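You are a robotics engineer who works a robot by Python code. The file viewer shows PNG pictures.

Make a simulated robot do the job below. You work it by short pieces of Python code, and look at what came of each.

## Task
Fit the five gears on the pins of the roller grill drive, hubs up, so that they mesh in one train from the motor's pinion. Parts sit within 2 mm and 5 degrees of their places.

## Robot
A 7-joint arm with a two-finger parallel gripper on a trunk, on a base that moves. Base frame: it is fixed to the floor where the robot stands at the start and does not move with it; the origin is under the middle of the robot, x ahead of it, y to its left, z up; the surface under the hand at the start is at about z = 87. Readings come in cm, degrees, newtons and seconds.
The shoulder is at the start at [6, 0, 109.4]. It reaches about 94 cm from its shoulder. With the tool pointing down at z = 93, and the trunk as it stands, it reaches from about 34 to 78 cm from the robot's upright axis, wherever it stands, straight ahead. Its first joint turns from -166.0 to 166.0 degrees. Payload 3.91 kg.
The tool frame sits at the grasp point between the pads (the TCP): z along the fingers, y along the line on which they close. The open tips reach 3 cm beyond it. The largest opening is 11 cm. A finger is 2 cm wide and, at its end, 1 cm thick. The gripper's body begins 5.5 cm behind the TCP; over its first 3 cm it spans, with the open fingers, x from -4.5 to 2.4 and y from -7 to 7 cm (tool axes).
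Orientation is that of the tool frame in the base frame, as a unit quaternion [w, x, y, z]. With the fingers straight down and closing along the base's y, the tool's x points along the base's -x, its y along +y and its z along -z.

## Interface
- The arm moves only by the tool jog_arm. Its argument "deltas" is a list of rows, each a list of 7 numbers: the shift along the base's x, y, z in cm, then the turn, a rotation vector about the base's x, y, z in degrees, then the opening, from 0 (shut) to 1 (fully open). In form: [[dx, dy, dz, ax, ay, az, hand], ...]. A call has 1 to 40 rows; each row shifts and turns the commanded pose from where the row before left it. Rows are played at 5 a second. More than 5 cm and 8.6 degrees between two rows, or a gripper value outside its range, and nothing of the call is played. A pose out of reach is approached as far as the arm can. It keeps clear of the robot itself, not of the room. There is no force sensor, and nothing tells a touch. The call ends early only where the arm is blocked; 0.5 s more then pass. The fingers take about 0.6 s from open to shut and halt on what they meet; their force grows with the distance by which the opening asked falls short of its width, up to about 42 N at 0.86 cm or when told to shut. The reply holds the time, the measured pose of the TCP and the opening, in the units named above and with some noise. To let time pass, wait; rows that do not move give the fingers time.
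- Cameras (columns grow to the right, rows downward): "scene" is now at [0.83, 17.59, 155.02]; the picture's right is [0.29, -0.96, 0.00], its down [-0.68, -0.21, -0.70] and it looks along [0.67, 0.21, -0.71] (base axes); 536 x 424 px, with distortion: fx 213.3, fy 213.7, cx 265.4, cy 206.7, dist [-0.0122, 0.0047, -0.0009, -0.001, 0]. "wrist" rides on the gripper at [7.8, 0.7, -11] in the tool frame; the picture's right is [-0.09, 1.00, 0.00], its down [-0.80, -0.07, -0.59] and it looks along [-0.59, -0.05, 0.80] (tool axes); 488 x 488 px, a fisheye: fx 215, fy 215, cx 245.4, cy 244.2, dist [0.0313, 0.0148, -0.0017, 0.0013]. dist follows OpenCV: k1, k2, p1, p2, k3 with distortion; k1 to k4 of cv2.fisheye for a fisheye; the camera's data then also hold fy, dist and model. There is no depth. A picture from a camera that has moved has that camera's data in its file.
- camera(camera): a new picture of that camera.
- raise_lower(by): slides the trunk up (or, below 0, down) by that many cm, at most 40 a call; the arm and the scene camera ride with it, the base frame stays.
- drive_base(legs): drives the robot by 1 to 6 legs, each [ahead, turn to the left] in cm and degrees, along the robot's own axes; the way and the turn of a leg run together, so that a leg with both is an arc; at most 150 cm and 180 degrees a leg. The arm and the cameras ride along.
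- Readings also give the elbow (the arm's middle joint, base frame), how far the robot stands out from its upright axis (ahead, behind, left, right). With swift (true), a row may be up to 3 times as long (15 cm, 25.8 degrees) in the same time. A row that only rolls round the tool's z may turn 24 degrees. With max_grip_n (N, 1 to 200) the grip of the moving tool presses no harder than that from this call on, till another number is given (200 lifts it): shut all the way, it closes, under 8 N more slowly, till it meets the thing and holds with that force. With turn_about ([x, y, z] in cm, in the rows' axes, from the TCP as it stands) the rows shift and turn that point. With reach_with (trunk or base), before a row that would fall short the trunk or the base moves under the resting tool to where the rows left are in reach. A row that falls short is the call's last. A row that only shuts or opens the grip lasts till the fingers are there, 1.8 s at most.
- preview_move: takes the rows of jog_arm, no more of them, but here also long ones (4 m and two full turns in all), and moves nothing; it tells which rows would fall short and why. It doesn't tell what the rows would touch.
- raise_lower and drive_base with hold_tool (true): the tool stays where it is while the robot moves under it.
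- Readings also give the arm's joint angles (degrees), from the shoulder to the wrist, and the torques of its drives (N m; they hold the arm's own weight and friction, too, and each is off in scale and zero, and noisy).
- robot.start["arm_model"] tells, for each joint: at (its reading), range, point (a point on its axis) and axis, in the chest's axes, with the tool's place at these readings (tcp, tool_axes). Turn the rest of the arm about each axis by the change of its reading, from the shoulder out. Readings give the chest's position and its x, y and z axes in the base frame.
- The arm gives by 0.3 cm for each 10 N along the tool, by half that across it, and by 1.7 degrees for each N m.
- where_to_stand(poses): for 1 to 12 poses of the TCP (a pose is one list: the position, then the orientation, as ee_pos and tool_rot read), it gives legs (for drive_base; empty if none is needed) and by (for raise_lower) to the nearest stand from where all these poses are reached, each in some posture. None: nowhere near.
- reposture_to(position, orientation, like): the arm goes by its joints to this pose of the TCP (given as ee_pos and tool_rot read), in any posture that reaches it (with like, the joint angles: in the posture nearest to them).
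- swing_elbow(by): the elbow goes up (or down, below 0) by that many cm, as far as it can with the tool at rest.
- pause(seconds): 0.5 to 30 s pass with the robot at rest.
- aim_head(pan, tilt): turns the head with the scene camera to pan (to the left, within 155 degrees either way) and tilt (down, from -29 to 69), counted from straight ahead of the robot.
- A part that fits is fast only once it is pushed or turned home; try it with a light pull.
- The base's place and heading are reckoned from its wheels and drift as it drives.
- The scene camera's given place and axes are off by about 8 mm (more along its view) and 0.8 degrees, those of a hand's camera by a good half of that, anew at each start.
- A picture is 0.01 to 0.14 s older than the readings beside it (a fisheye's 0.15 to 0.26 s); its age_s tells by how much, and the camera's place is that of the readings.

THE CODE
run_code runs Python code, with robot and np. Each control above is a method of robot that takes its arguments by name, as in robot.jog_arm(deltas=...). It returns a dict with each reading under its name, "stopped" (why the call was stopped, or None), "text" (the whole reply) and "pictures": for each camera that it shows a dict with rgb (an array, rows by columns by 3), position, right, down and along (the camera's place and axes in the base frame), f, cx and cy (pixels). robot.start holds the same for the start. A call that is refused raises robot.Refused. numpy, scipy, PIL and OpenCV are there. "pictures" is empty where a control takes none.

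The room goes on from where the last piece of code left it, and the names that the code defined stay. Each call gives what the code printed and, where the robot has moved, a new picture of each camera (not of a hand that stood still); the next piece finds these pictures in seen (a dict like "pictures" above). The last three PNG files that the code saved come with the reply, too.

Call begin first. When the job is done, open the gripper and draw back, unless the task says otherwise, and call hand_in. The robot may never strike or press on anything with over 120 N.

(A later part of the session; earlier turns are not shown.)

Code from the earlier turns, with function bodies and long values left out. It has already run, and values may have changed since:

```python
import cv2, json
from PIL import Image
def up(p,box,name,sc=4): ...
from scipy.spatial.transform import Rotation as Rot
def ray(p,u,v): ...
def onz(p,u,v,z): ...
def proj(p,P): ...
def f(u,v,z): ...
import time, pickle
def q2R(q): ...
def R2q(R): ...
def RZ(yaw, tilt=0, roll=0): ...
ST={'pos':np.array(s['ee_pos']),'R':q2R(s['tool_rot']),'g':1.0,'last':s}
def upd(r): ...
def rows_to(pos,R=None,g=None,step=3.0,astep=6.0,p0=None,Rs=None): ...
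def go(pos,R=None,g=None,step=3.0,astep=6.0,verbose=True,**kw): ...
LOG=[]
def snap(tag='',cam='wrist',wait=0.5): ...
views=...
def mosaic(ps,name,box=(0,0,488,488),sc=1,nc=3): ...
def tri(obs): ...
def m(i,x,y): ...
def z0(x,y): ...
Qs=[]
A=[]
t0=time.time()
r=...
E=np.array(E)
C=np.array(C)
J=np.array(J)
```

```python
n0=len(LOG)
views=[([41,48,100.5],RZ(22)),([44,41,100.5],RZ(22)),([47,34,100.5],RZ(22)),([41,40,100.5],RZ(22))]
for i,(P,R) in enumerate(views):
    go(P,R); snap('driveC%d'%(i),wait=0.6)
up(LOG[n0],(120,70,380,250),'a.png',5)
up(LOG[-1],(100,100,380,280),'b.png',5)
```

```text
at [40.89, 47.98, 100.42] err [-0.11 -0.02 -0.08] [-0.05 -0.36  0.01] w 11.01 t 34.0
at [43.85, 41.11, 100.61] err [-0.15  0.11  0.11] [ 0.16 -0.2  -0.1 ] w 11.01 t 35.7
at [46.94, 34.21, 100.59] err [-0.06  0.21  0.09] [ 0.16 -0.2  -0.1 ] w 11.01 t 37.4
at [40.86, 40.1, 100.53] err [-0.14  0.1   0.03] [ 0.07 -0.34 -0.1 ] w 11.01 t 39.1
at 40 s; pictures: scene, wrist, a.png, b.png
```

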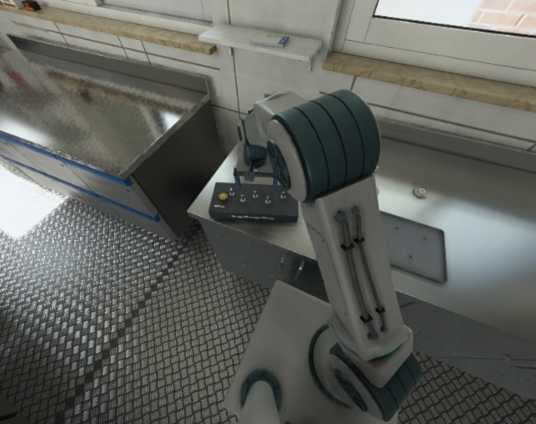

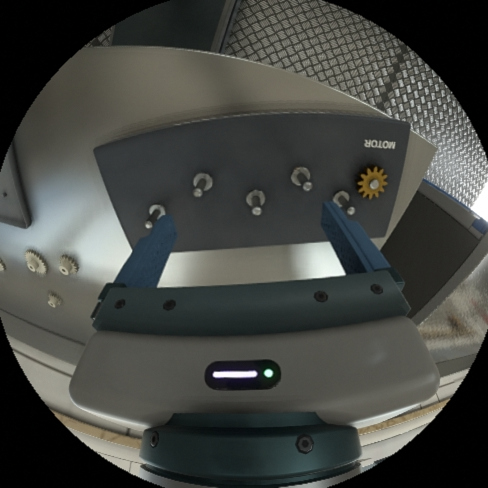

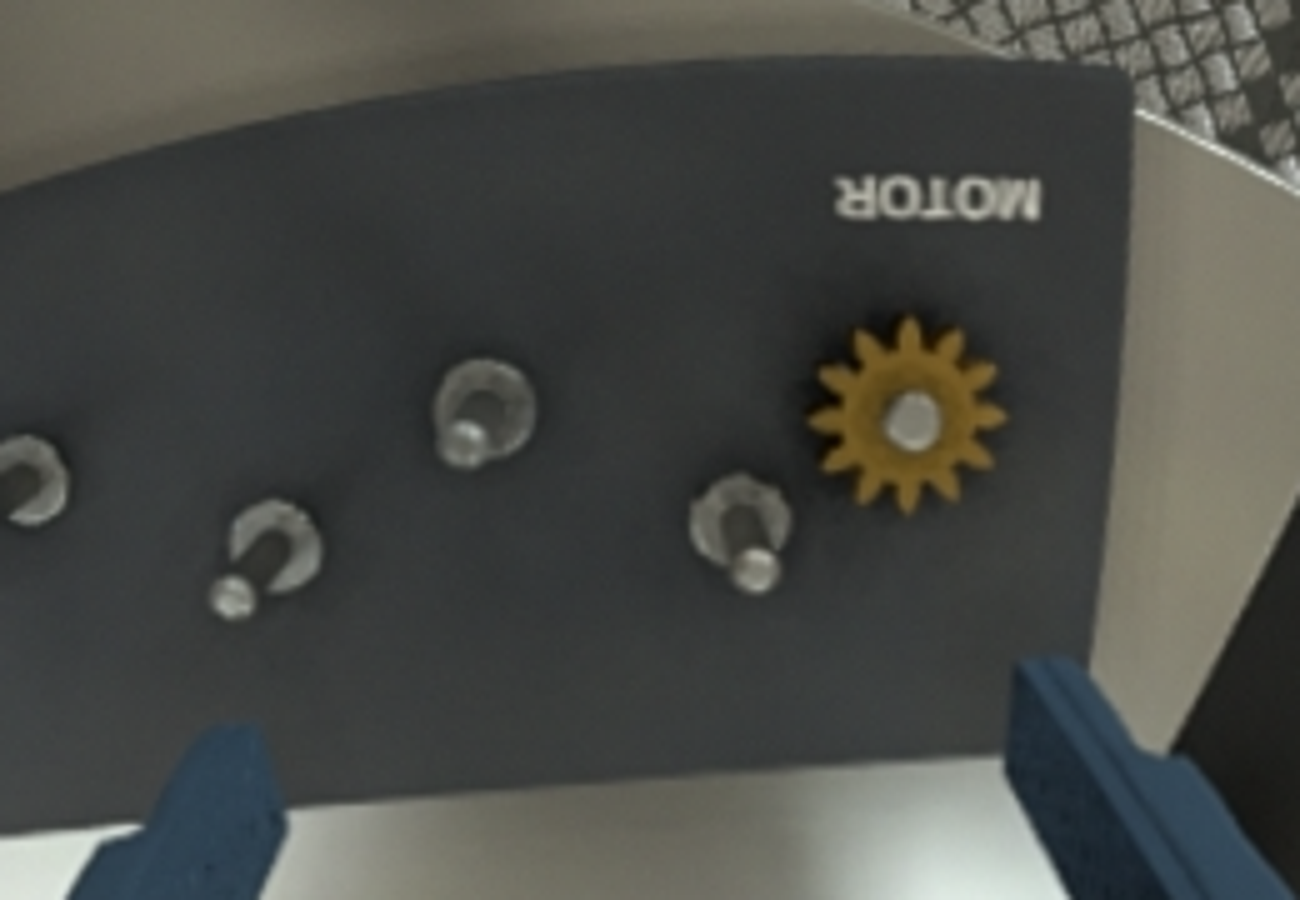

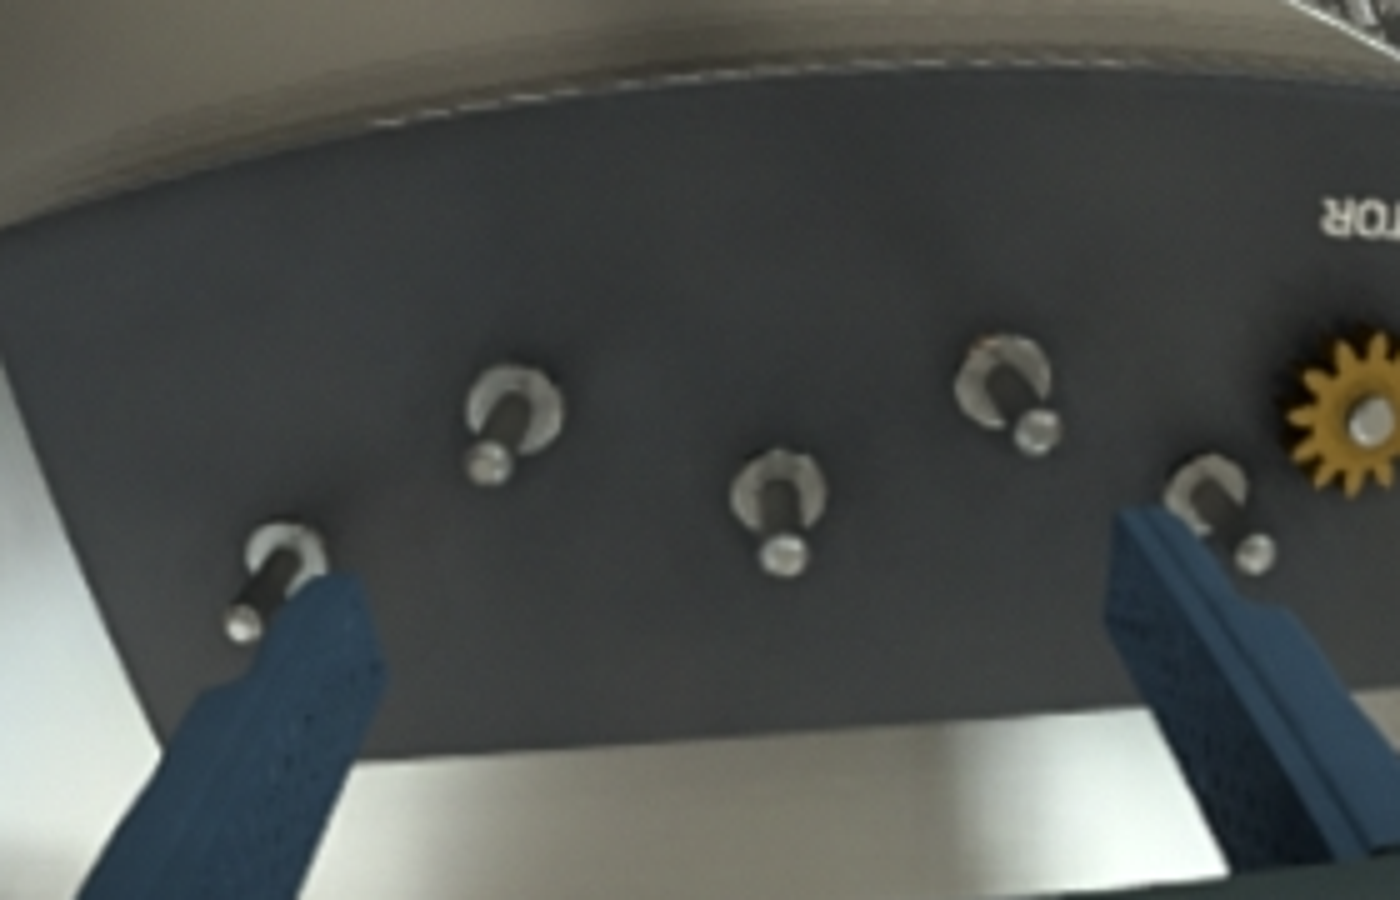

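```python
n0=len(LOG)
views=[([42,41,104],RZ(22)),([43,40,104],RZ(80)),([42,43,104],RZ(115)),([43,41,105],RZ(22,25)),([42,41,105],RZ(22,-20)),([42,41,106],RZ(22,0,22)),([42,41,106],RZ(22,0,-22)),([42,41,104],RZ(-60)),([42,41,114],RZ(10))]
for i,(P,R) in enumerate(views):
    r=go(P,R); snap('driveD%d'%(i),wait=0.6)
    if r['stopped']: break
mosaic(LOG[n0:],'a.png',(44,20,444,300),1.1,3)
```

```text
at [41.91, 41.03, 104.08] err [-0.09  0.03  0.08] [ 0.04 -0.22 -0.1 ] w 11.01 t 40.4
at [43.0, 40.16, 104.11] err [0.   0.16 0.11] [0.   0.   0.02] w 11.01 t 43.5
at [41.92, 43.07, 104.11] err [-0.08  0.07  0.11] [-0.12 -0.19  0.16] w 11.01 t 45.6
at [42.81, 41.1, 105.03] err [-0.19  0.1   0.03] [-0.1  -0.2  -0.06] w 11.01 t 49.8
at [41.93, 41.03, 105.07] err [-0.07  0.03  0.07] [-0.22  0.15  0.17] w 11.01 t 52.4
at [41.91, 41.07, 105.91] err [-0.09  0.07 -0.09] [-0.02 -0.14 -0.18] w 11.01 t 54.4
at [42.04, 41.17, 106.1] err [0.04 0.17 0.1 ] [-0.08 -0.05  0.21] w 11.01 t 57.1
at [41.94, 41.27, 103.93] err [-0.06  0.27 -0.07] [ 0.11  0.2  -0.16] w 11.01 t 61.1
at [41.92, 41.12, 113.97] err [-0.08  0.12 -0.03] [-0.1  -0.12 -0.36] w 11.01 t 64.5
at 65 s; pictures: scene, wrist, a.png
```

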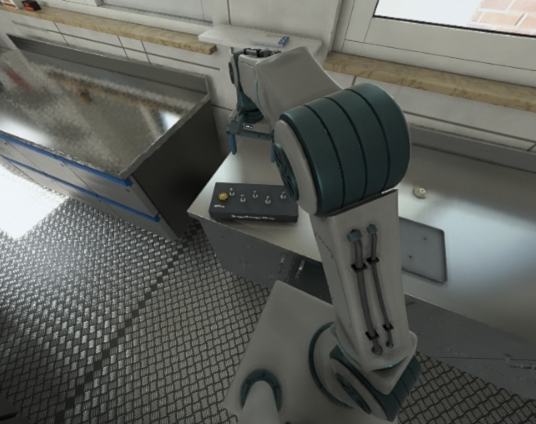

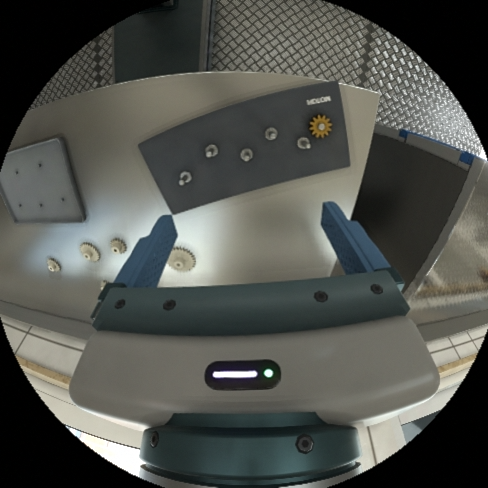

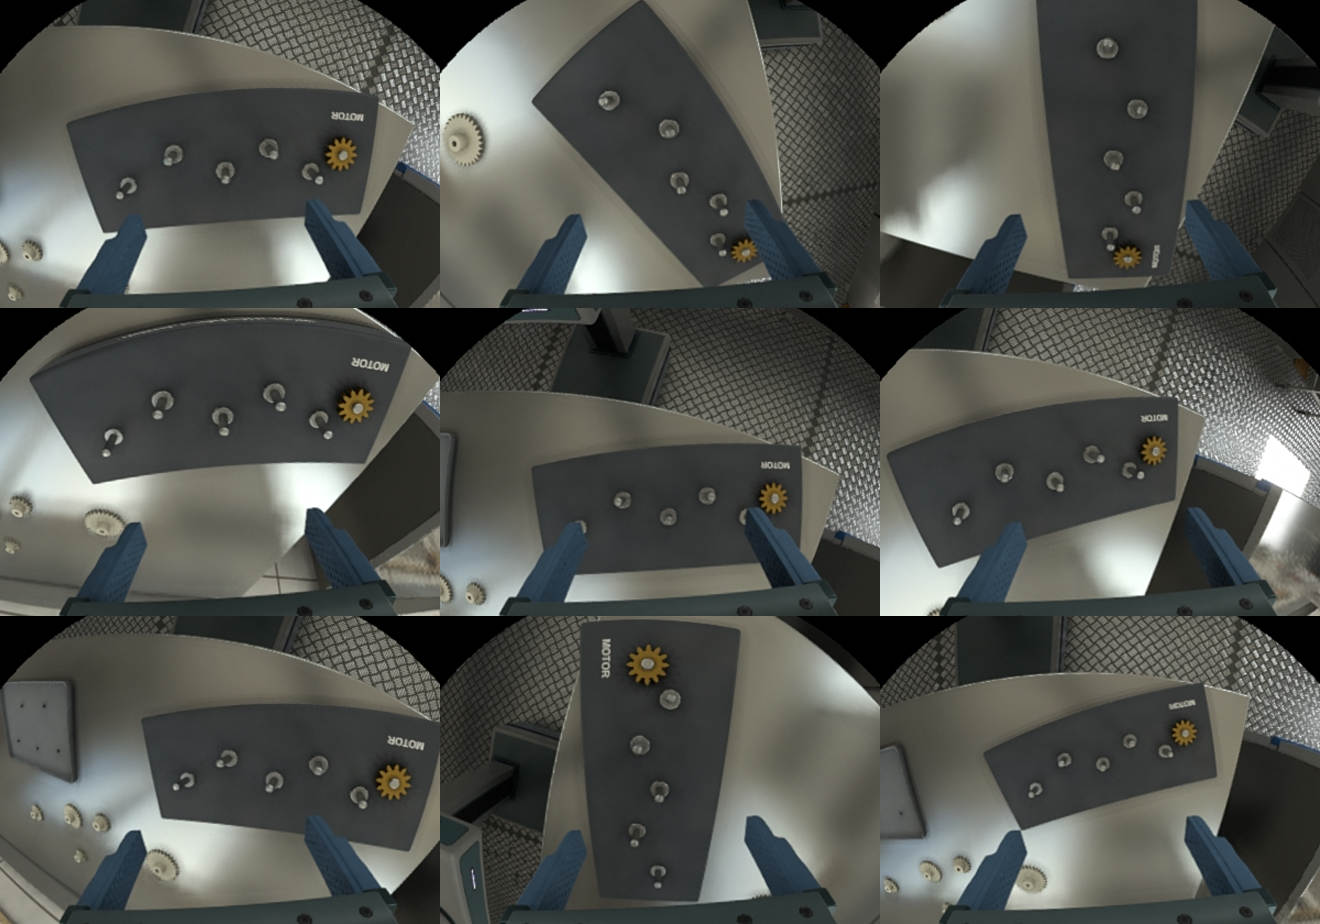

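```python
NDRIVE=len(LOG)
def prev(pos,R=None):
    rows,_,_,_=rows_to(pos,R,None,50,90)
    return robot.preview_move(deltas=[[float(x) for x in r] for r in rows])['text']
for P,R in [([70,29.5,96],RZ(20)),([78,3,96],RZ(0)),([76,-17,96],RZ(-13)),([80.3,3.2,91],RZ(0)),([74.4,-16.9,91],RZ(-13))]:
    print(P,prev(P,R))
go([60,26,104],RZ(20))
n0=len(LOG)
for tag,P,R in [('g1a',[66,28,96],RZ(20)),('g1b',[70,29.5,96],RZ(20)),('g2a',[64,12.9,96],RZ(10)),('g2b',[69,13.5,96],RZ(10)),('g3a',[67,2.3,96],RZ(0)),('g3b',[72,2.3,96],RZ(0))]:
    r=go(P,R); snap(tag,wait=0.6)
    if r['stopped']: break
mosaic(LOG[n0:],'a.png',(145,100,345,240),3,2)
```

```text
[70, 29.5, 96] every row is in reach
[78, 3, 96] every row is in reach
[76, -17, 96] every row is in reach
[80.3, 3.2, 91] would fall short: row 2 (row 2: the arm is stretched; short by 1.3 cm and 0.0 degrees; no clear posture reaches the last pose from here; it does with the base 10.0 cm ahead and 0.0 to the left; it does with the tool turned by [21.0, -21.0, 0.0] degrees about the base axes; with reach_with the robot looks for a place from which the rows are in reach)
[74.4, -16.9, 91] every row is in reach
at [59.84, 26.15, 104.0] err [-0.16  0.15  0.  ] [-0.06  0.34 -0.19] w 11.01 t 67.4
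at [65.83, 27.98, 96.05] err [-0.17 -0.02  0.05] [0.11 0.02 0.28] w 11.01 t 68.6
at [69.94, 29.61, 96.05] err [-0.06  0.11  0.05] [0.11 0.02 0.28] w 11.01 t 70.0
at [63.93, 13.01, 95.74] err [-0.07  0.11 -0.26] [ 0.13 -0.22  0.1 ] w 11.01 t 72.2
at [68.8, 13.66, 95.79] err [-0.2   0.16 -0.21] [ 0.    0.   -0.02] w 11.01 t 73.6
at [67.06, 2.25, 95.9] err [ 0.06 -0.05 -0.1 ] [ 0.   -0.11  0.23] w 11.01 t 75.5
at [71.97, 2.25, 96.03] err [-0.03 -0.05  0.03] [0.   0.   0.23] w 11.01 t 77.0
at 78 s; pictures: scene, wrist, a.png
```

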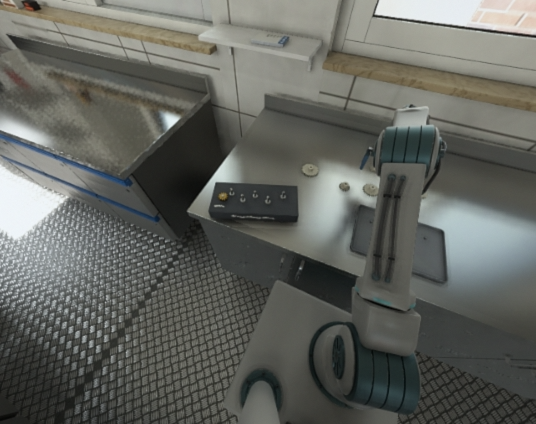

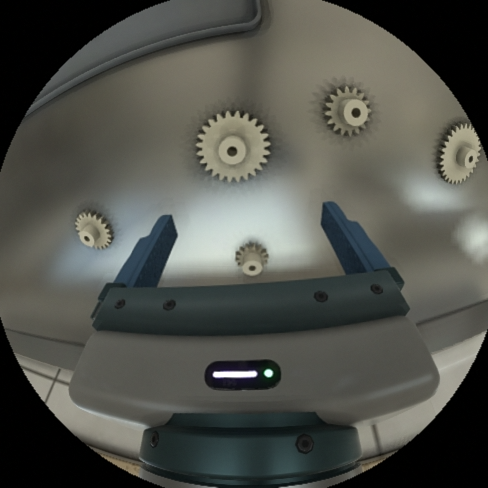

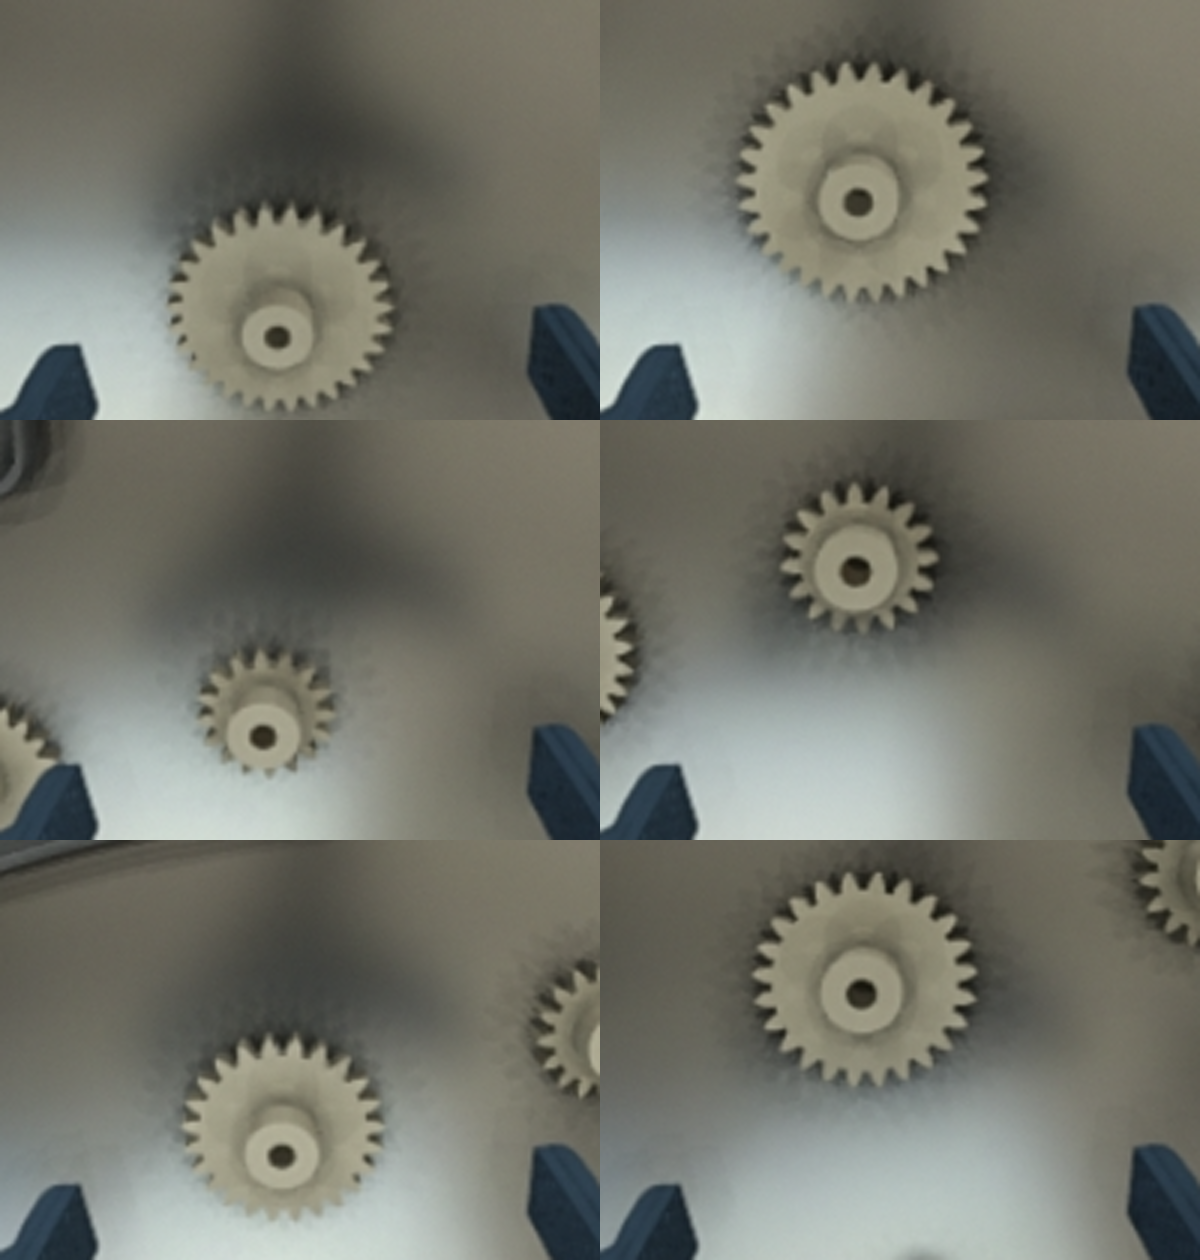

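```python
n0=len(LOG)
for tag,P,R in [('g4a',[78,3,96],RZ(0)),('g4b',[82,3,96],RZ(0,15)),('g5a',[73,-17,96],RZ(-13)),('g5b',[76,-17.3,96],RZ(-13))]:
    print(prev(P,R))
    r=go(P,R); snap(tag,wait=0.6)
    if r['stopped']: break
mosaic(LOG[n0:],'a.png',(145,110,345,270),3,2)
```

```text
every row is in reach
at [78.09, 3.04, 95.9] err [ 0.09  0.04 -0.1 ] [0.11 0.11 0.23] w 11.01 t 78.6
every row is in reach
at [82.07, 3.02, 96.09] err [0.07 0.02 0.09] [-0.13  0.3   0.1 ] w 11.01 t 80.3
every row is in reach
at [72.93, -17.16, 95.85] err [-0.07 -0.16 -0.15] [ 0.13  0.1  -0.1 ] w 11.01 t 82.9
every row is in reach
at [75.89, -17.3, 95.85] err [-0.11  0.   -0.15] [ 0.03  0.23 -0.1 ] w 11.01 t 84.3
at 85 s; pictures: scene, wrist, a.png
```

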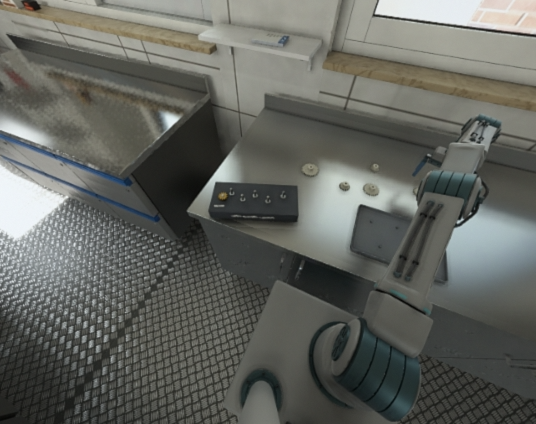

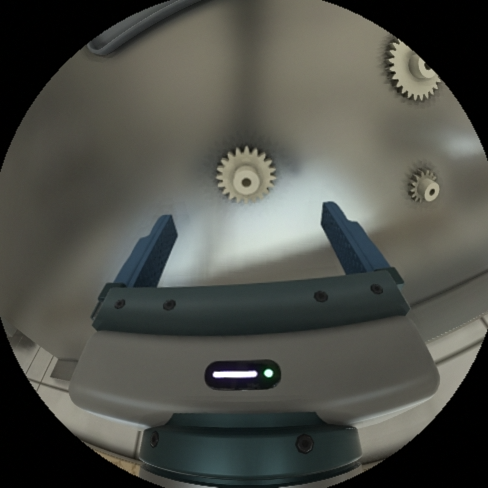

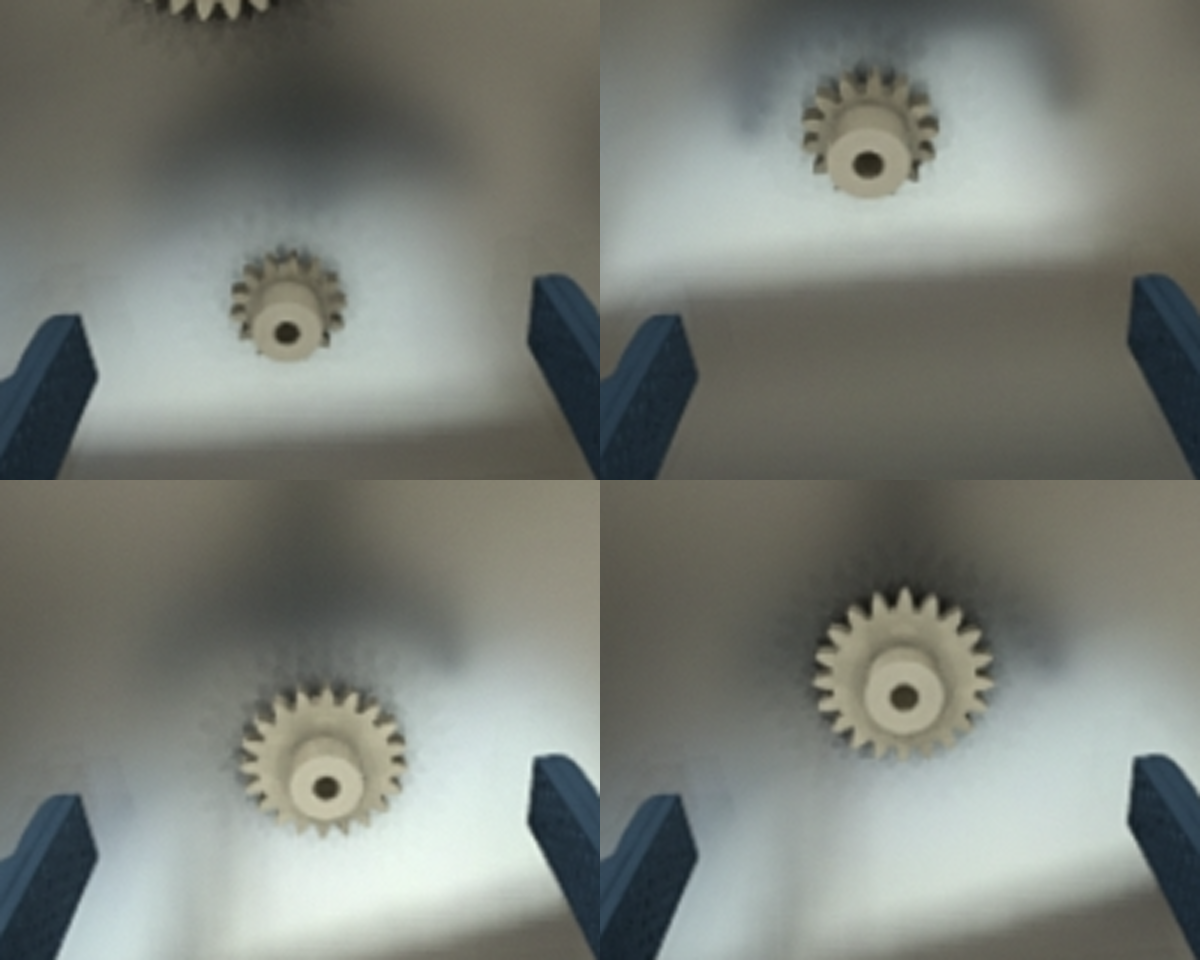

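```python
from scipy.ndimage import map_coordinates, gaussian_filter
from scipy.optimize import least_squares
W=LOG[0]; KD=np.array(W['dist']); F_,CX,CY=W['f'],W['cx'],W['cy']
def camRT(p):
    M=np.stack([p['right'],p['down'],p['along']],1); return Rot.from_matrix(M),np.array(p['position'],float)
def pj(R,t,X):
    q=(np.asarray(X)-t)@R.as_matrix()
    r=np.hypot(q[...,0],q[...,1]); th=np.arctan2(r,q[...,2]); t2=th*th
    s=th*(1+t2*(KD[0]+t2*(KD[1]+t2*(KD[2]+t2*KD[3]))))/np.maximum(r,1e-9)
    return np.stack([CX+F_*q[...,0]*s,CY+F_*q[...,1]*s],-1)
def unpj(R,t,uv,z):
    d=ray({'model':'fisheye','cx':CX,'cy':CY,'f':F_,'fy':F_,'dist':KD,'right':R.as_matrix()[:,0],'down':R.as_matrix()[:,1],'along':R.as_matrix()[:,2]},*uv)
    return t+d*(z-t[2])/d[2]
def gray(p):
    if 'gray' not in p: p['gray']=gaussian_filter(p['rgb'].astype(float).mean(2),0.5)
    return p['gray']
def ortho(p,R,t,c,z,half,res=0.02,img=None):
    # top view: image up = +x, image left = +y
    hx,hy=half if np.ndim(half) else (half,half)
    xs=c[0]-np.arange(-hx,hx,res); ys=c[1]-np.arange(-hy,hy,res)
    X=np.stack(np.broadcast_arrays(xs[:,None],ys[None,:],z),-1)
    uv=pj(R,t,X).astype(np.float32)
    return cv2.remap(p['rgb'] if img is None else img,uv[...,0],uv[...,1],cv2.INTER_CUBIC)
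# mask of the gripper (open) in the wrist picture
GM=np.zeros((488,488),np.uint8)
cv2.fillPoly(GM,[np.array([[0,488],[0,300],[88,290],[100,280],[112,278],[135,235],[148,230],[158,211],[175,211],[181,232],[162,284],[338,272],[317,226],[318,197],[338,197],[351,217],[362,218],[390,263],[406,268],[488,300],[488,488]])],1)
yy,xx=np.mgrid[:488,:488]; GM[np.hypot(xx-CX,yy-CY)>238]=1
def edge_search(img,uv,n,L=3.0,pol=1,mask=None):
    # n points outward; pol=1: bright inside
    ss=np.arange(-L-1,L+1.01,0.25)
    P=uv[:,None,:]+ss[None,:,None]*n[:,None,:]
    I=map_coordinates(img,[P[...,1],P[...,0]],order=3,mode='nearest',prefilter=False)
    G=-(I[:,4:]-I[:,:-4]); sm=ss[2:-2]
    G=np.abs(G) if pol==0 else G*pol
    k=G[:,1:-1].argmax(1)+1; i=np.arange(len(uv))
    a,b,c=G[i,k-1],G[i,k],G[i,k+1]
    off=sm[k]+0.25*np.clip(0.5*(a-c)/np.minimum(a-2*b+c,-1e-6),-1,1)
    ok=(b>=a)&(b>=c)&(np.abs(off)<=L)
    m=uv+off[:,None]*n
    ui=np.clip(np.round(m).astype(int),0,487)
    ok&=(GM if mask is None else mask)[ui[:,1],ui[:,0]]==0
    return m,b,ok
# initial model
R_,t_=camRT(LOG[0])
pins0=np.array([unpj(R_,t_,z0(*uv)[1:],92.8)[:2] for uv in [(837,445),(694,375),(561,455),(397,409),(257,514)]])
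print(pins0.round(2))
ims=[]
for i in [0,7,10,14]:
    R_,t_=camRT(LOG[i]); ims.append(ortho(LOG[i],R_,t_,(40.7,41.2),92.7,(7,15),0.04))
Image.fromarray(np.vstack([np.hstack(ims[:2]),np.hstack(ims[2:])])).save('a.png')
```

```text
[[38.63 49.61]
 [37.9  44.57]
 [41.43 41.35]
 [41.14 36.08]
 [45.53 31.97]]
at 85 s; pictures: a.png
```

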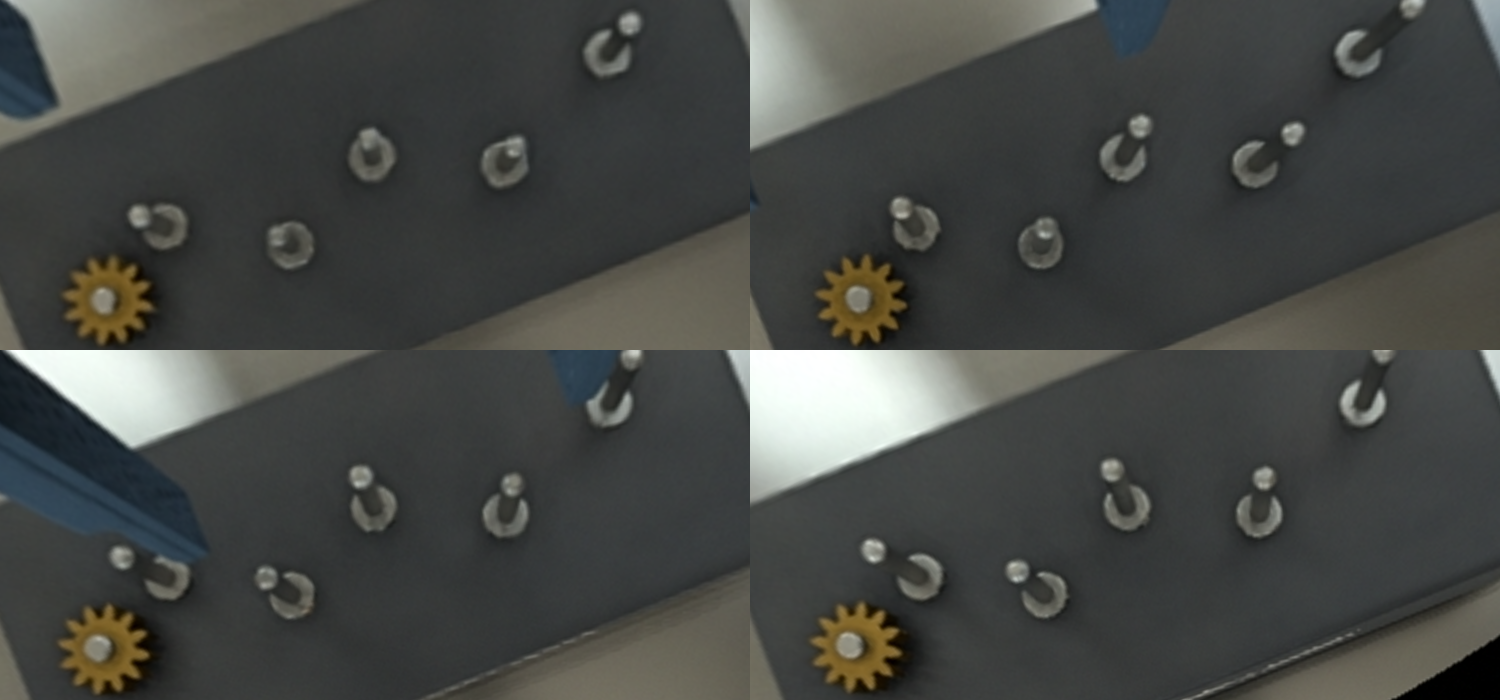

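```python
# model vector: pins(10), zc, rc, zt, rt, box cx,cy,yaw,a,b,zb, pinion x,y,z,phase,ro, shaft z, shaft r
M0=np.r_[pins0.ravel(),92.7,0.9,95.05,0.42, 40.7,41.2,np.radians(22),6.9,15.95,92.0, 35.65,51.5,93.4,0.0,1.75,93.9,0.5]
def tooth_outline(N,m=0.25,ra=None,rf=None,wp=0.36,wt=0.12):
    rp=N*m/2; ra=rp+m if ra is None else ra; rf=rp-1.25*m if rf is None else rf
    return rp,ra,rf
def prims(M,t,kinds=('collar','top','box','pinion')):
    """list of (kind,idx,param array)"""
    out=[]
    P=M[:10].reshape(5,2)
    for i in range(5):
        a=np.linspace(0,2*np.pi,24,endpoint=False)
        away=np.arctan2(*(P[i]-t[:2])[::-1]); off=np.linalg.norm(P[i]-t[:2])/(t[2]-M[12])*(M[12]-M[10])
        da=np.abs((a-away+np.pi)%(2*np.pi)-np.pi)
        if 'collar' in kinds: out.append(('collar',i,a[da>np.radians(55)] if off>0.15 else a))
        if 'top' in kinds and off>1.15:
            a=np.linspace(0,2*np.pi,12,endpoint=False); da=np.abs((a-away+np.pi)%(2*np.pi)-np.pi)
            out.append(('top',i,a))
    if 'box' in kinds:
        c=M[14:16]; e1=np.array([np.cos(M[16]),np.sin(M[16])]); e2=np.array([-e1[1],e1[0]])
        l=np.array([(t[:2]-c)@e1,(t[:2]-c)@e2])
        for k,(ax,sg) in enumerate([(0,1),(0,-1),(1,1),(1,-1)]):
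            if sg*l[ax]<M[17+ax]-1.5: out.append(('box',k,np.linspace(-0.93,0.93,40 if ax==0 else 20)))
    if 'pinion' in kinds: out.append(('shaft',0,np.linspace(0,2*np.pi,12,endpoint=False)))
    return out
def pts(M,kind,i,a):
    P=M[:10].reshape(5,2)
    if kind in('collar','top','shaft'):
        c,z,r={'collar':(P[i],M[10],M[11]),'top':(P[i],M[12],M[13]),'shaft':(M[20:22],M[25],M[26])}[kind]
        N=np.stack([np.cos(a),np.sin(a),0*a],1); return np.r_[c,z]+r*N,N
    if kind=='box':
        c=np.r_[M[14:16],M[19]]; e=[np.array([np.cos(M[16]),np.sin(M[16]),0]),np.array([-np.sin(M[16]),np.cos(M[16]),0])]
        ax,sg=[(0,1),(0,-1),(1,1),(1,-1)][i]
        return c+sg*M[17+ax]*e[ax]+a[:,None]*M[18-ax]*e[1-ax],np.tile(sg*e[ax],(len(a),1))
def imnormal(R,t,X,N):
    T=np.cross([0,0,1.],N); uv=pj(R,t,X); tt=pj(R,t,X+0.01*T)-uv; nn=pj(R,t,X+0.01*N)-uv
    n=np.stack([tt[:,1],-tt[:,0]],1); n/=np.linalg.norm(n,axis=1)[:,None]; n*=np.sign((n*nn).sum(1))[:,None]
    return uv,n
def blue(p):
    if 'blue' not in p: p['blue']=gaussian_filter(p['rgb'][...,2].astype(float),0.5)
    return p['blue']
def measure(p,R,t,M,L=3,kinds=('collar','top','box','pinion'),mask=None,skip=()):
    obs=[]
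    for kind,i,a in prims(M,t,kinds):
        if (kind,i) in skip: continue
        X,N=pts(M,kind,i,a); uv,n=imnormal(R,t,X,N)
        m,g,ok=edge_search(blue(p) if kind=='shaft' else gray(p),uv,n,L if kind=='box' else min(L,2),-1 if kind=='box' else 1,mask)
        ok&=g>(5 if kind=='box' else 7)
        if ok.sum()>=3: obs.append((kind,i,a[ok],m[ok],n[ok]))
    return obs
WT={'collar':1.0,'top':0.7,'box':1.0,'shaft':0.7}
def resid(M,R,t,obs):
    X=np.vstack([pts(M,k,i,a)[0] for k,i,a,m,n in obs]); m=np.vstack([o[3] for o in obs]); n=np.vstack([o[4] for o in obs])
    w=np.concatenate([np.full(len(o[2]),WT[o[0]]) for o in obs])
    return w*((pj(R,t,X)-m)*n).sum(1)
def pert(R,t,x): return R*Rot.from_rotvec(x[:3]), t+R.apply(x[3:6])
def fitpose(p,R,t,M,Ls=(4,2,1.5),**kw):
    for L in Ls:
        obs=measure(p,R,t,M,L,**kw)
        sol=least_squares(lambda x:np.r_[resid(M,*pert(R,t,x),obs),x[:3]/0.05,x[3:]/1.0],np.zeros(6),loss='soft_l1',f_scale=0.3,x_scale=[.01]*3+[.2]*3)
        R,t=pert(R,t,sol.x)
    r=resid(M,R,t,obs)
    return R,t,np.median(np.abs(r)),len(r)
DV=LOG[:NDRIVE]
poses=[]
for p in DV:
    R,t=camRT(p); R2,t2,e,n=fitpose(p,R,t,M0); poses.append((R2,t2))
    print(p['tag'],round(e,2),n,(R.inv()*R2).as_rotvec(degrees=True).round(2),R.inv().apply(t2-t).round(2))
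```

```text
drive0 0.14 177 [0.31 0.26 0.09] [-0.12  0.02  0.25]
drive1 0.16 171 [0.44 0.26 0.15] [-0.21  0.31  0.09]
drive2 0.21 220 [-0.28  0.24  0.13] [-0.14 -0.14 -0.04]
drive3 0.24 237 [0.24 0.31 0.23] [-0.03 -0.02  0.12]
drive4 0.13 194 [ 0.17  0.03 -0.12] [0.09 0.11 0.31]
drive5 0.21 206 [0.25 0.41 0.24] [-0.13  0.11  0.36]
drive6 0.22 219 [ 0.09  0.03 -0.04] [-0.02 -0.13  0.19]
driveC0 0.33 234 [0.16 0.21 0.24] [-0.1   0.    0.24]
driveC1 0.28 222 [0.09 0.08 0.02] [0.09 0.08 0.11]
driveC2 0.28 226 [ 0.19  0.16 -0.1 ] [0.01 0.03 0.29]
driveC3 0.22 174 [0.22 0.19 0.06] [0.   0.01 0.2 ]
driveD0 0.18 186 [0.1  0.08 0.09] [ 0.04 -0.04  0.25]
driveD1 0.27 219 [-0.1   0.26  0.19] [-0.28 -0.01  0.15]
driveD2 0.24 220 [-0.37 -0.16 -0.17] [-0.04  0.06  0.21]
driveD3 0.22 229 [0.23 0.28 0.17] [ 0.07 -0.09  0.24]
driveD4 0.22 164 [ 0.14  0.23 -0.05] [-0.1  -0.03  0.25]
driveD5 0.16 178 [ 0.35 -0.1   0.15] [0.08 0.02 0.17]
driveD6 0.17 189 [ 0.23  0.27 -0.08] [-0.13  0.07  0.3 ]
driveD7 0.28 223 [0.03 0.26 0.07] [-0.18 -0.12  0.13]
driveD8 0.1 174 [0.23 0.4  0.19] [-0.17  0.16  0.13]
at 85 s; pictures: none, as the robot has not moved
```

```python
from scipy.sparse import lil_matrix
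def toolpose(p): return q2R(p['rd0']['tool_rot']),np.array(p['rd0']['ee_pos'])
# nominal mount from the readings
rel=[(toolpose(p)[0].inv()*camRT(p)[0],toolpose(p)[0].inv().apply(camRT(p)[1]-toolpose(p)[1])) for p in LOG]
Rn=Rot.concatenate([r[0] for r in rel]).mean(); tn=np.mean([r[1] for r in rel],0)
print(tn,np.std([r[1] for r in rel],0),np.std([(Rn.inv()*r[0]).as_rotvec(degrees=True) for r in rel],0))
def nomcam(p):
    R1,t1=camRT(p); Rt,tt=toolpose(p); R2,t2=Rt*Rn,tt+Rt.apply(tn)
    return Rot.concatenate([R1,R2]).mean(),(t1+t2)/2
free=[i for i in range(27) if i not in(22,23,24)]
M=M0.copy(); HE=np.zeros(6)
for it in range(3):
    OBS=[measure(p,*poses[k],M,1.5) for k,p in enumerate(DV)]
    NC=[nomcam(p) for p in DV]
    nf=len(free)
    def fun(x):
        Mx=M.copy(); Mx[free]=x[:nf]; he=x[nf:nf+6]; out=[]
        for k in range(len(DV)):
            R,t=pert(*poses[k],x[nf+6+6*k:nf+12+6*k])
            r=resid(Mx,R,t,OBS[k])/0.3; r=np.sign(r)*np.sqrt(2*(np.sqrt(1+r*r)-1))*0.5
            Rp,tp=pert(*NC[k],he)
            out+= [r,(Rp.inv()*R).as_rotvec(degrees=True)/0.12,(t-tp)/0.07]
        return np.concatenate(out)
    x0=np.r_[M[free],HE,np.zeros(6*len(DV))]
    lens=[len(resid(M,*poses[k],OBS[k]))+6 for k in range(len(DV))]
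    Sp=lil_matrix((sum(lens),len(x0)),dtype=int); o=0
    for k,l in enumerate(lens): Sp[o:o+l,:nf+6]=1; Sp[o:o+l,nf+6+6*k:nf+12+6*k]=1; o+=l
    from scipy.optimize._numdiff import approx_derivative, group_columns
    Sp=Sp.tocsr(); grp=group_columns(Sp)
    sol=least_squares(fun,x0,jac=lambda x:approx_derivative(fun,x,method='2-point',abs_step=1e-6,sparsity=(Sp,grp)).toarray(),x_scale='jac',max_nfev=8)
    M[free]=sol.x[:nf]; HE=sol.x[nf:nf+6]
    poses=[pert(*poses[k],sol.x[nf+6+6*k:nf+12+6*k]) for k in range(len(DV))]
    print(it,sol.cost,np.degrees(HE[:3]).round(2),HE[3:].round(3))
cov=np.linalg.inv(sol.jac.T@sol.jac); print('sd',np.sqrt(np.diag(cov))[:nf+6].round(3))
print(M.round(3))
P=np.vstack([M[20:22],M[:10].reshape(5,2)]); print(np.linalg.norm(np.diff(P,axis=0),axis=1).round(3))
Rm,tm=pert(Rn,tn,HE); print('mount',tm)
for k,p in enumerate(DV):
    R,t=poses[k]; Rt=R*Rm.inv(); tt=t-Rt.apply(tm)
    print(p['tag'],np.median(np.abs(resid(M,R,t,OBS[k]))).round(2),'tcp-cmd',(tt-p['cmd'][0]).round(2),(Rt*p['cmd'][1].inv()).as_rotvec(degrees=True).round(2),'tcp-read',(tt-toolpose(p)[1]).round(2),'cam',(t-pert(*camRT(p),HE)[1]).round(2))
```

```text
[  7.78660819   0.739045   -11.20278702] [0.10321612 0.10355141 0.10747951] [0.08300242 0.07940849 0.07292601]
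0 155.52414846635713 [-0.14 -0.1   0.24] [-0.107 -0.199  0.317]
1 160.98725122243746 [-0.15 -0.1   0.24] [-0.107 -0.201  0.316]
2 161.027636990607 [-0.15 -0.1   0.24] [-0.107 -0.201  0.316]
sd [0.043 0.044 0.038 0.037 0.035 0.034 0.038 0.039 0.046 0.048 0.115 0.004
 0.112 0.005 0.036 0.036 0.003 0.023 0.053 0.119 0.05  0.054 0.119 0.007
 0.001 0.002 0.002 0.043 0.07  0.096]
[38.737 49.424 38.003 44.454 41.477 41.18  41.177 35.928 45.56  31.799
 92.423  0.903 94.93   0.374 40.749 41.001  0.379  6.911 15.879 91.917
 35.774 51.37  93.4    0.     1.75  93.536  0.472]
[3.545 5.024 4.774 5.26  6.022]
mount [  7.77005981   0.63062885 -10.82865296]
drive0 0.09 tcp-cmd [-0.09  0.04  0.02] [ 0.16 -0.09 -0.1 ] tcp-read [-0.   -0.02  0.05] cam [-0.   -0.04 -0.08]
drive1 0.09 tcp-cmd [-0.05  0.02 -0.  ] [ 0.2  -0.11 -0.11] tcp-read [ 0.12  0.09 -0.01] cam [ 0.   -0.08  0.11]
drive2 0.1 tcp-cmd [-0.19 -0.03  0.04] [ 0.16 -0.04 -0.12] tcp-read [0.04 0.03 0.01] cam [-0.04 -0.1   0.13]
drive3 0.08 tcp-cmd [-0.07  0.01 -0.01] [ 0.2  -0.04 -0.12] tcp-read [-0.01  0.02  0.01] cam [-0.08 -0.   -0.01]
drive4 0.08 tcp-cmd [0.03 0.01 0.06] [-0.01  0.05 -0.07] tcp-read [-0.1   0.03  0.01] cam [ 0.09  0.04 -0.07]
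drive5 0.09 tcp-cmd [-0.05 -0.01  0.02] [-0.04 -0.    0.04] tcp-read [ 0.1  -0.04  0.1 ] cam [-0.08  0.02 -0.07]
drive6 0.08 tcp-cmd [-0.15  0.01 -0.01] [-0.08  0.11  0.09] tcp-read [-0.01  0.08  0.07] cam [-0.04 -0.   -0.09]
driveC0 0.11 tcp-cmd [-0.14  0.02 -0.02] [ 0.06 -0.26 -0.09] tcp-read [-0.04  0.04  0.07] cam [ 0.06 -0.05 -0.05]
driveC1 0.1 tcp-cmd [-0.27  0.12  0.07] [ 0.05 -0.32 -0.1 ] tcp-read [ 0.04 -0.16 -0.04] cam [-0.02  0.07  0.15]
driveC2 0.1 tcp-cmd [-0.07  0.19  0.08] [-0.02 -0.32 -0.11] tcp-read [-0.   -0.04 -0.  ] cam [ 0.04 -0.02 -0.01]
driveC3 0.12 tcp-cmd [-0.09  0.1   0.01] [ 0.01 -0.27 -0.11] tcp-read [ 0.05  0.02 -0.02] cam [-0.01  0.01 -0.  ]
driveD0 0.1 tcp-cmd [-0.09  0.05  0.04] [ 0.04 -0.2  -0.07] tcp-read [-0.03 -0.01  0.01] cam [-0.    0.04 -0.08]
driveD1 0.1 tcp-cmd [-0.05  0.17 -0.01] [-0.01  0.   -0.08] tcp-read [-0.07  0.04 -0.1 ] cam [ 0.09 -0.12  0.09]
driveD2 0.14 tcp-cmd [-0.1   0.09  0.02] [-0.08  0.01  0.12] tcp-read [-0.02  0.03 -0.09] cam [0.   0.04 0.08]
driveD3 0.09 tcp-cmd [-0.16  0.12 -0.02] [-0.12 -0.16  0.13] tcp-read [ 0.08 -0.   -0.  ] cam [-0.14  0.05 -0.1 ]
driveD4 0.1 tcp-cmd [-0.12  0.1  -0.06] [-0.17  0.06  0.16] tcp-read [-0.05  0.05 -0.11] cam [ 0.05 -0.05 -0.05]
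driveD5 0.1 tcp-cmd [-0.11  0.18 -0.02] [ 0.03 -0.06 -0.11] tcp-read [-0.03  0.13  0.05] cam [-0.04 -0.08  0.04]
driveD6 0.09 tcp-cmd [-0.08  0.08  0.03] [ 0.06 -0.17  0.16] tcp-read [ 0.03 -0.01 -0.03] cam [ 0.07  0.02 -0.1 ]
driveD7 0.12 tcp-cmd [-0.15  0.22  0.03] [-0.01  0.29  0.07] tcp-read [-0.11 -0.05  0.12] cam [ 0.1  -0.01 -0.02]
driveD8 0.1 tcp-cmd [-0.11  0.18 -0.05] [-0.08 -0.18 -0.23] tcp-read [-0.03  0.05  0.  ] cam [0.03 0.03 0.07]
at 85 s; pictures: none, as the robot has not moved
```

```python
PINS=M[:10].reshape(5,2).copy(); ZC=M[10]; ZT=M[12]; ZB=M[19]
def cam(p): return pert(*nomcam(p),HE)
def campose_to_tool(R,t):
    Rt=R*Rm.inv(); return Rt,t-Rt.apply(tm)
TAG={p['tag']:p for p in LOG}
def tri2(obs):
    A=np.zeros((3,3));b=np.zeros(3)
    for p,uv in obs:
        R,t=cam(p); d=unpj(R,t,uv,0)-t; d/=np.linalg.norm(d); Mx=np.eye(3)-np.outer(d,d);A+=Mx;b+=Mx@t
    X=np.linalg.solve(A,b); return X,[np.round(pj(*cam(p),X)-uv,1) for p,uv in obs]
def dark_centroid(p,uv,r=7):
    g=gray(p); u,v=uv
    for _ in range(3):
        yy,xx=np.mgrid[int(v)-r:int(v)+r+2,int(u)-r:int(u)+r+2]; I=g[yy,xx]; d=np.hypot(xx-u,yy-v)
        ring=np.median(I[(d>r-1.5)&(d<=r)]); lo=I[d<3].mean()
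        w=np.clip((ring-I)/(ring-lo)*2-0.5,0,1)*(d<=r); u,v=(w*xx).sum()/w.sum(),(w*yy).sum()/w.sum()
    return np.array([u,v])
def mz(x,y,y0,H): return (145+(x%600)/3,y0+(y%H)/3)
seeds={'g1':[('g1a',mz(277,337,100,420)),('g1b',mz(858,202,100,420))],
 'g2':[('g2a',mz(263,737,100,420)),('g2b',mz(856,571,100,420)),('g3b',(356,113))],
 'g3':[('g3a',mz(282,1156,100,420)),('g3b',mz(862,994,100,420))],
 'g4':[('g4a',mz(287,332,110,480)),('g4b',mz(868,164,110,480)),('g3b',(252.5,268)),('g5b',(432,191))],
 'g5':[('g5a',mz(326,787,110,480)),('g5b',mz(904,697,110,480)),('g3b',(87,238))]}
GP={}
for g,l in seeds.items():
    X,e=tri2([(TAG[t],dark_centroid(TAG[t],uv,7 if t[:2]==g else 5)) for t,uv in l]); GP[g]=X; print(g,X.round(2),e)
```

```text
g1 [67.52 27.65 89.49] [array([ 0.4, -0.1]), array([-0.5,  0.1])]
g2 [64.8  11.88 89.14] [array([0.8, 0.5]), array([-0.4,  0.2]), array([-0.5, -0.7])]
g3 [67.87  1.55 88.97] [array([ 0.2, -0. ]), array([-0.2,  0. ])]
g4 [80.4   2.26 89.33] [array([-0. ,  0.3]), array([ 0.1, -0.3]), array([-0.1, -0.2]), array([0.1, 0.2])]
g5 [ 74.66 -16.97  89.13] [array([ 0.8, -0.3]), array([-0.5,  0.9]), array([-0.2, -0.4])]
at 85 s; pictures: none, as the robot has not moved
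```

```python
ims=[]
for g,t in [('g1','g1b'),('g2','g2b'),('g3','g3b'),('g4','g4b'),('g5','g5b')]:
    p=TAG[t]; im=ortho(p,*cam(p),GP[g][:2],87.85,4.4,0.02); ims.append(im)
    # count teeth
    best=[]
    for N in range(10,34):
        r=N*0.125; a=np.linspace(0,2*np.pi,720,endpoint=False)
        X=np.stack([GP[g][0]+r*np.cos(a),GP[g][1]+r*np.sin(a),0*a+87.85],1); uv=pj(*cam(p),X)
        I=map_coordinates(gray(p),[uv[:,1],uv[:,0]],order=1); best.append((abs((I*np.exp(-1j*N*a)).mean()).round(1),N))
    print(g,sorted(best)[::-1][:3])
ims.append(ortho(DV[7],*poses[7],M[20:22],93.3,4.4,0.02))
Image.fromarray(np.vstack([np.hstack(ims[:3]),np.hstack(ims[3:])])).save('a.png')
```

```text
g1 [(np.float64(20.3), 28), (np.float64(7.8), 27), (np.float64(4.8), 29)]
g2 [(np.float64(19.8), 16), (np.float64(7.5), 17), (np.float64(4.4), 15)]
g3 [(np.float64(21.6), 24), (np.float64(9.9), 25), (np.float64(5.4), 23)]
g4 [(np.float64(8.9), 13), (np.float64(3.3), 14), (np.float64(2.0), 15)]
g5 [(np.float64(12.4), 21), (np.float64(12.3), 20), (np.float64(7.0), 22)]
at 85 s; pictures: a.png
```

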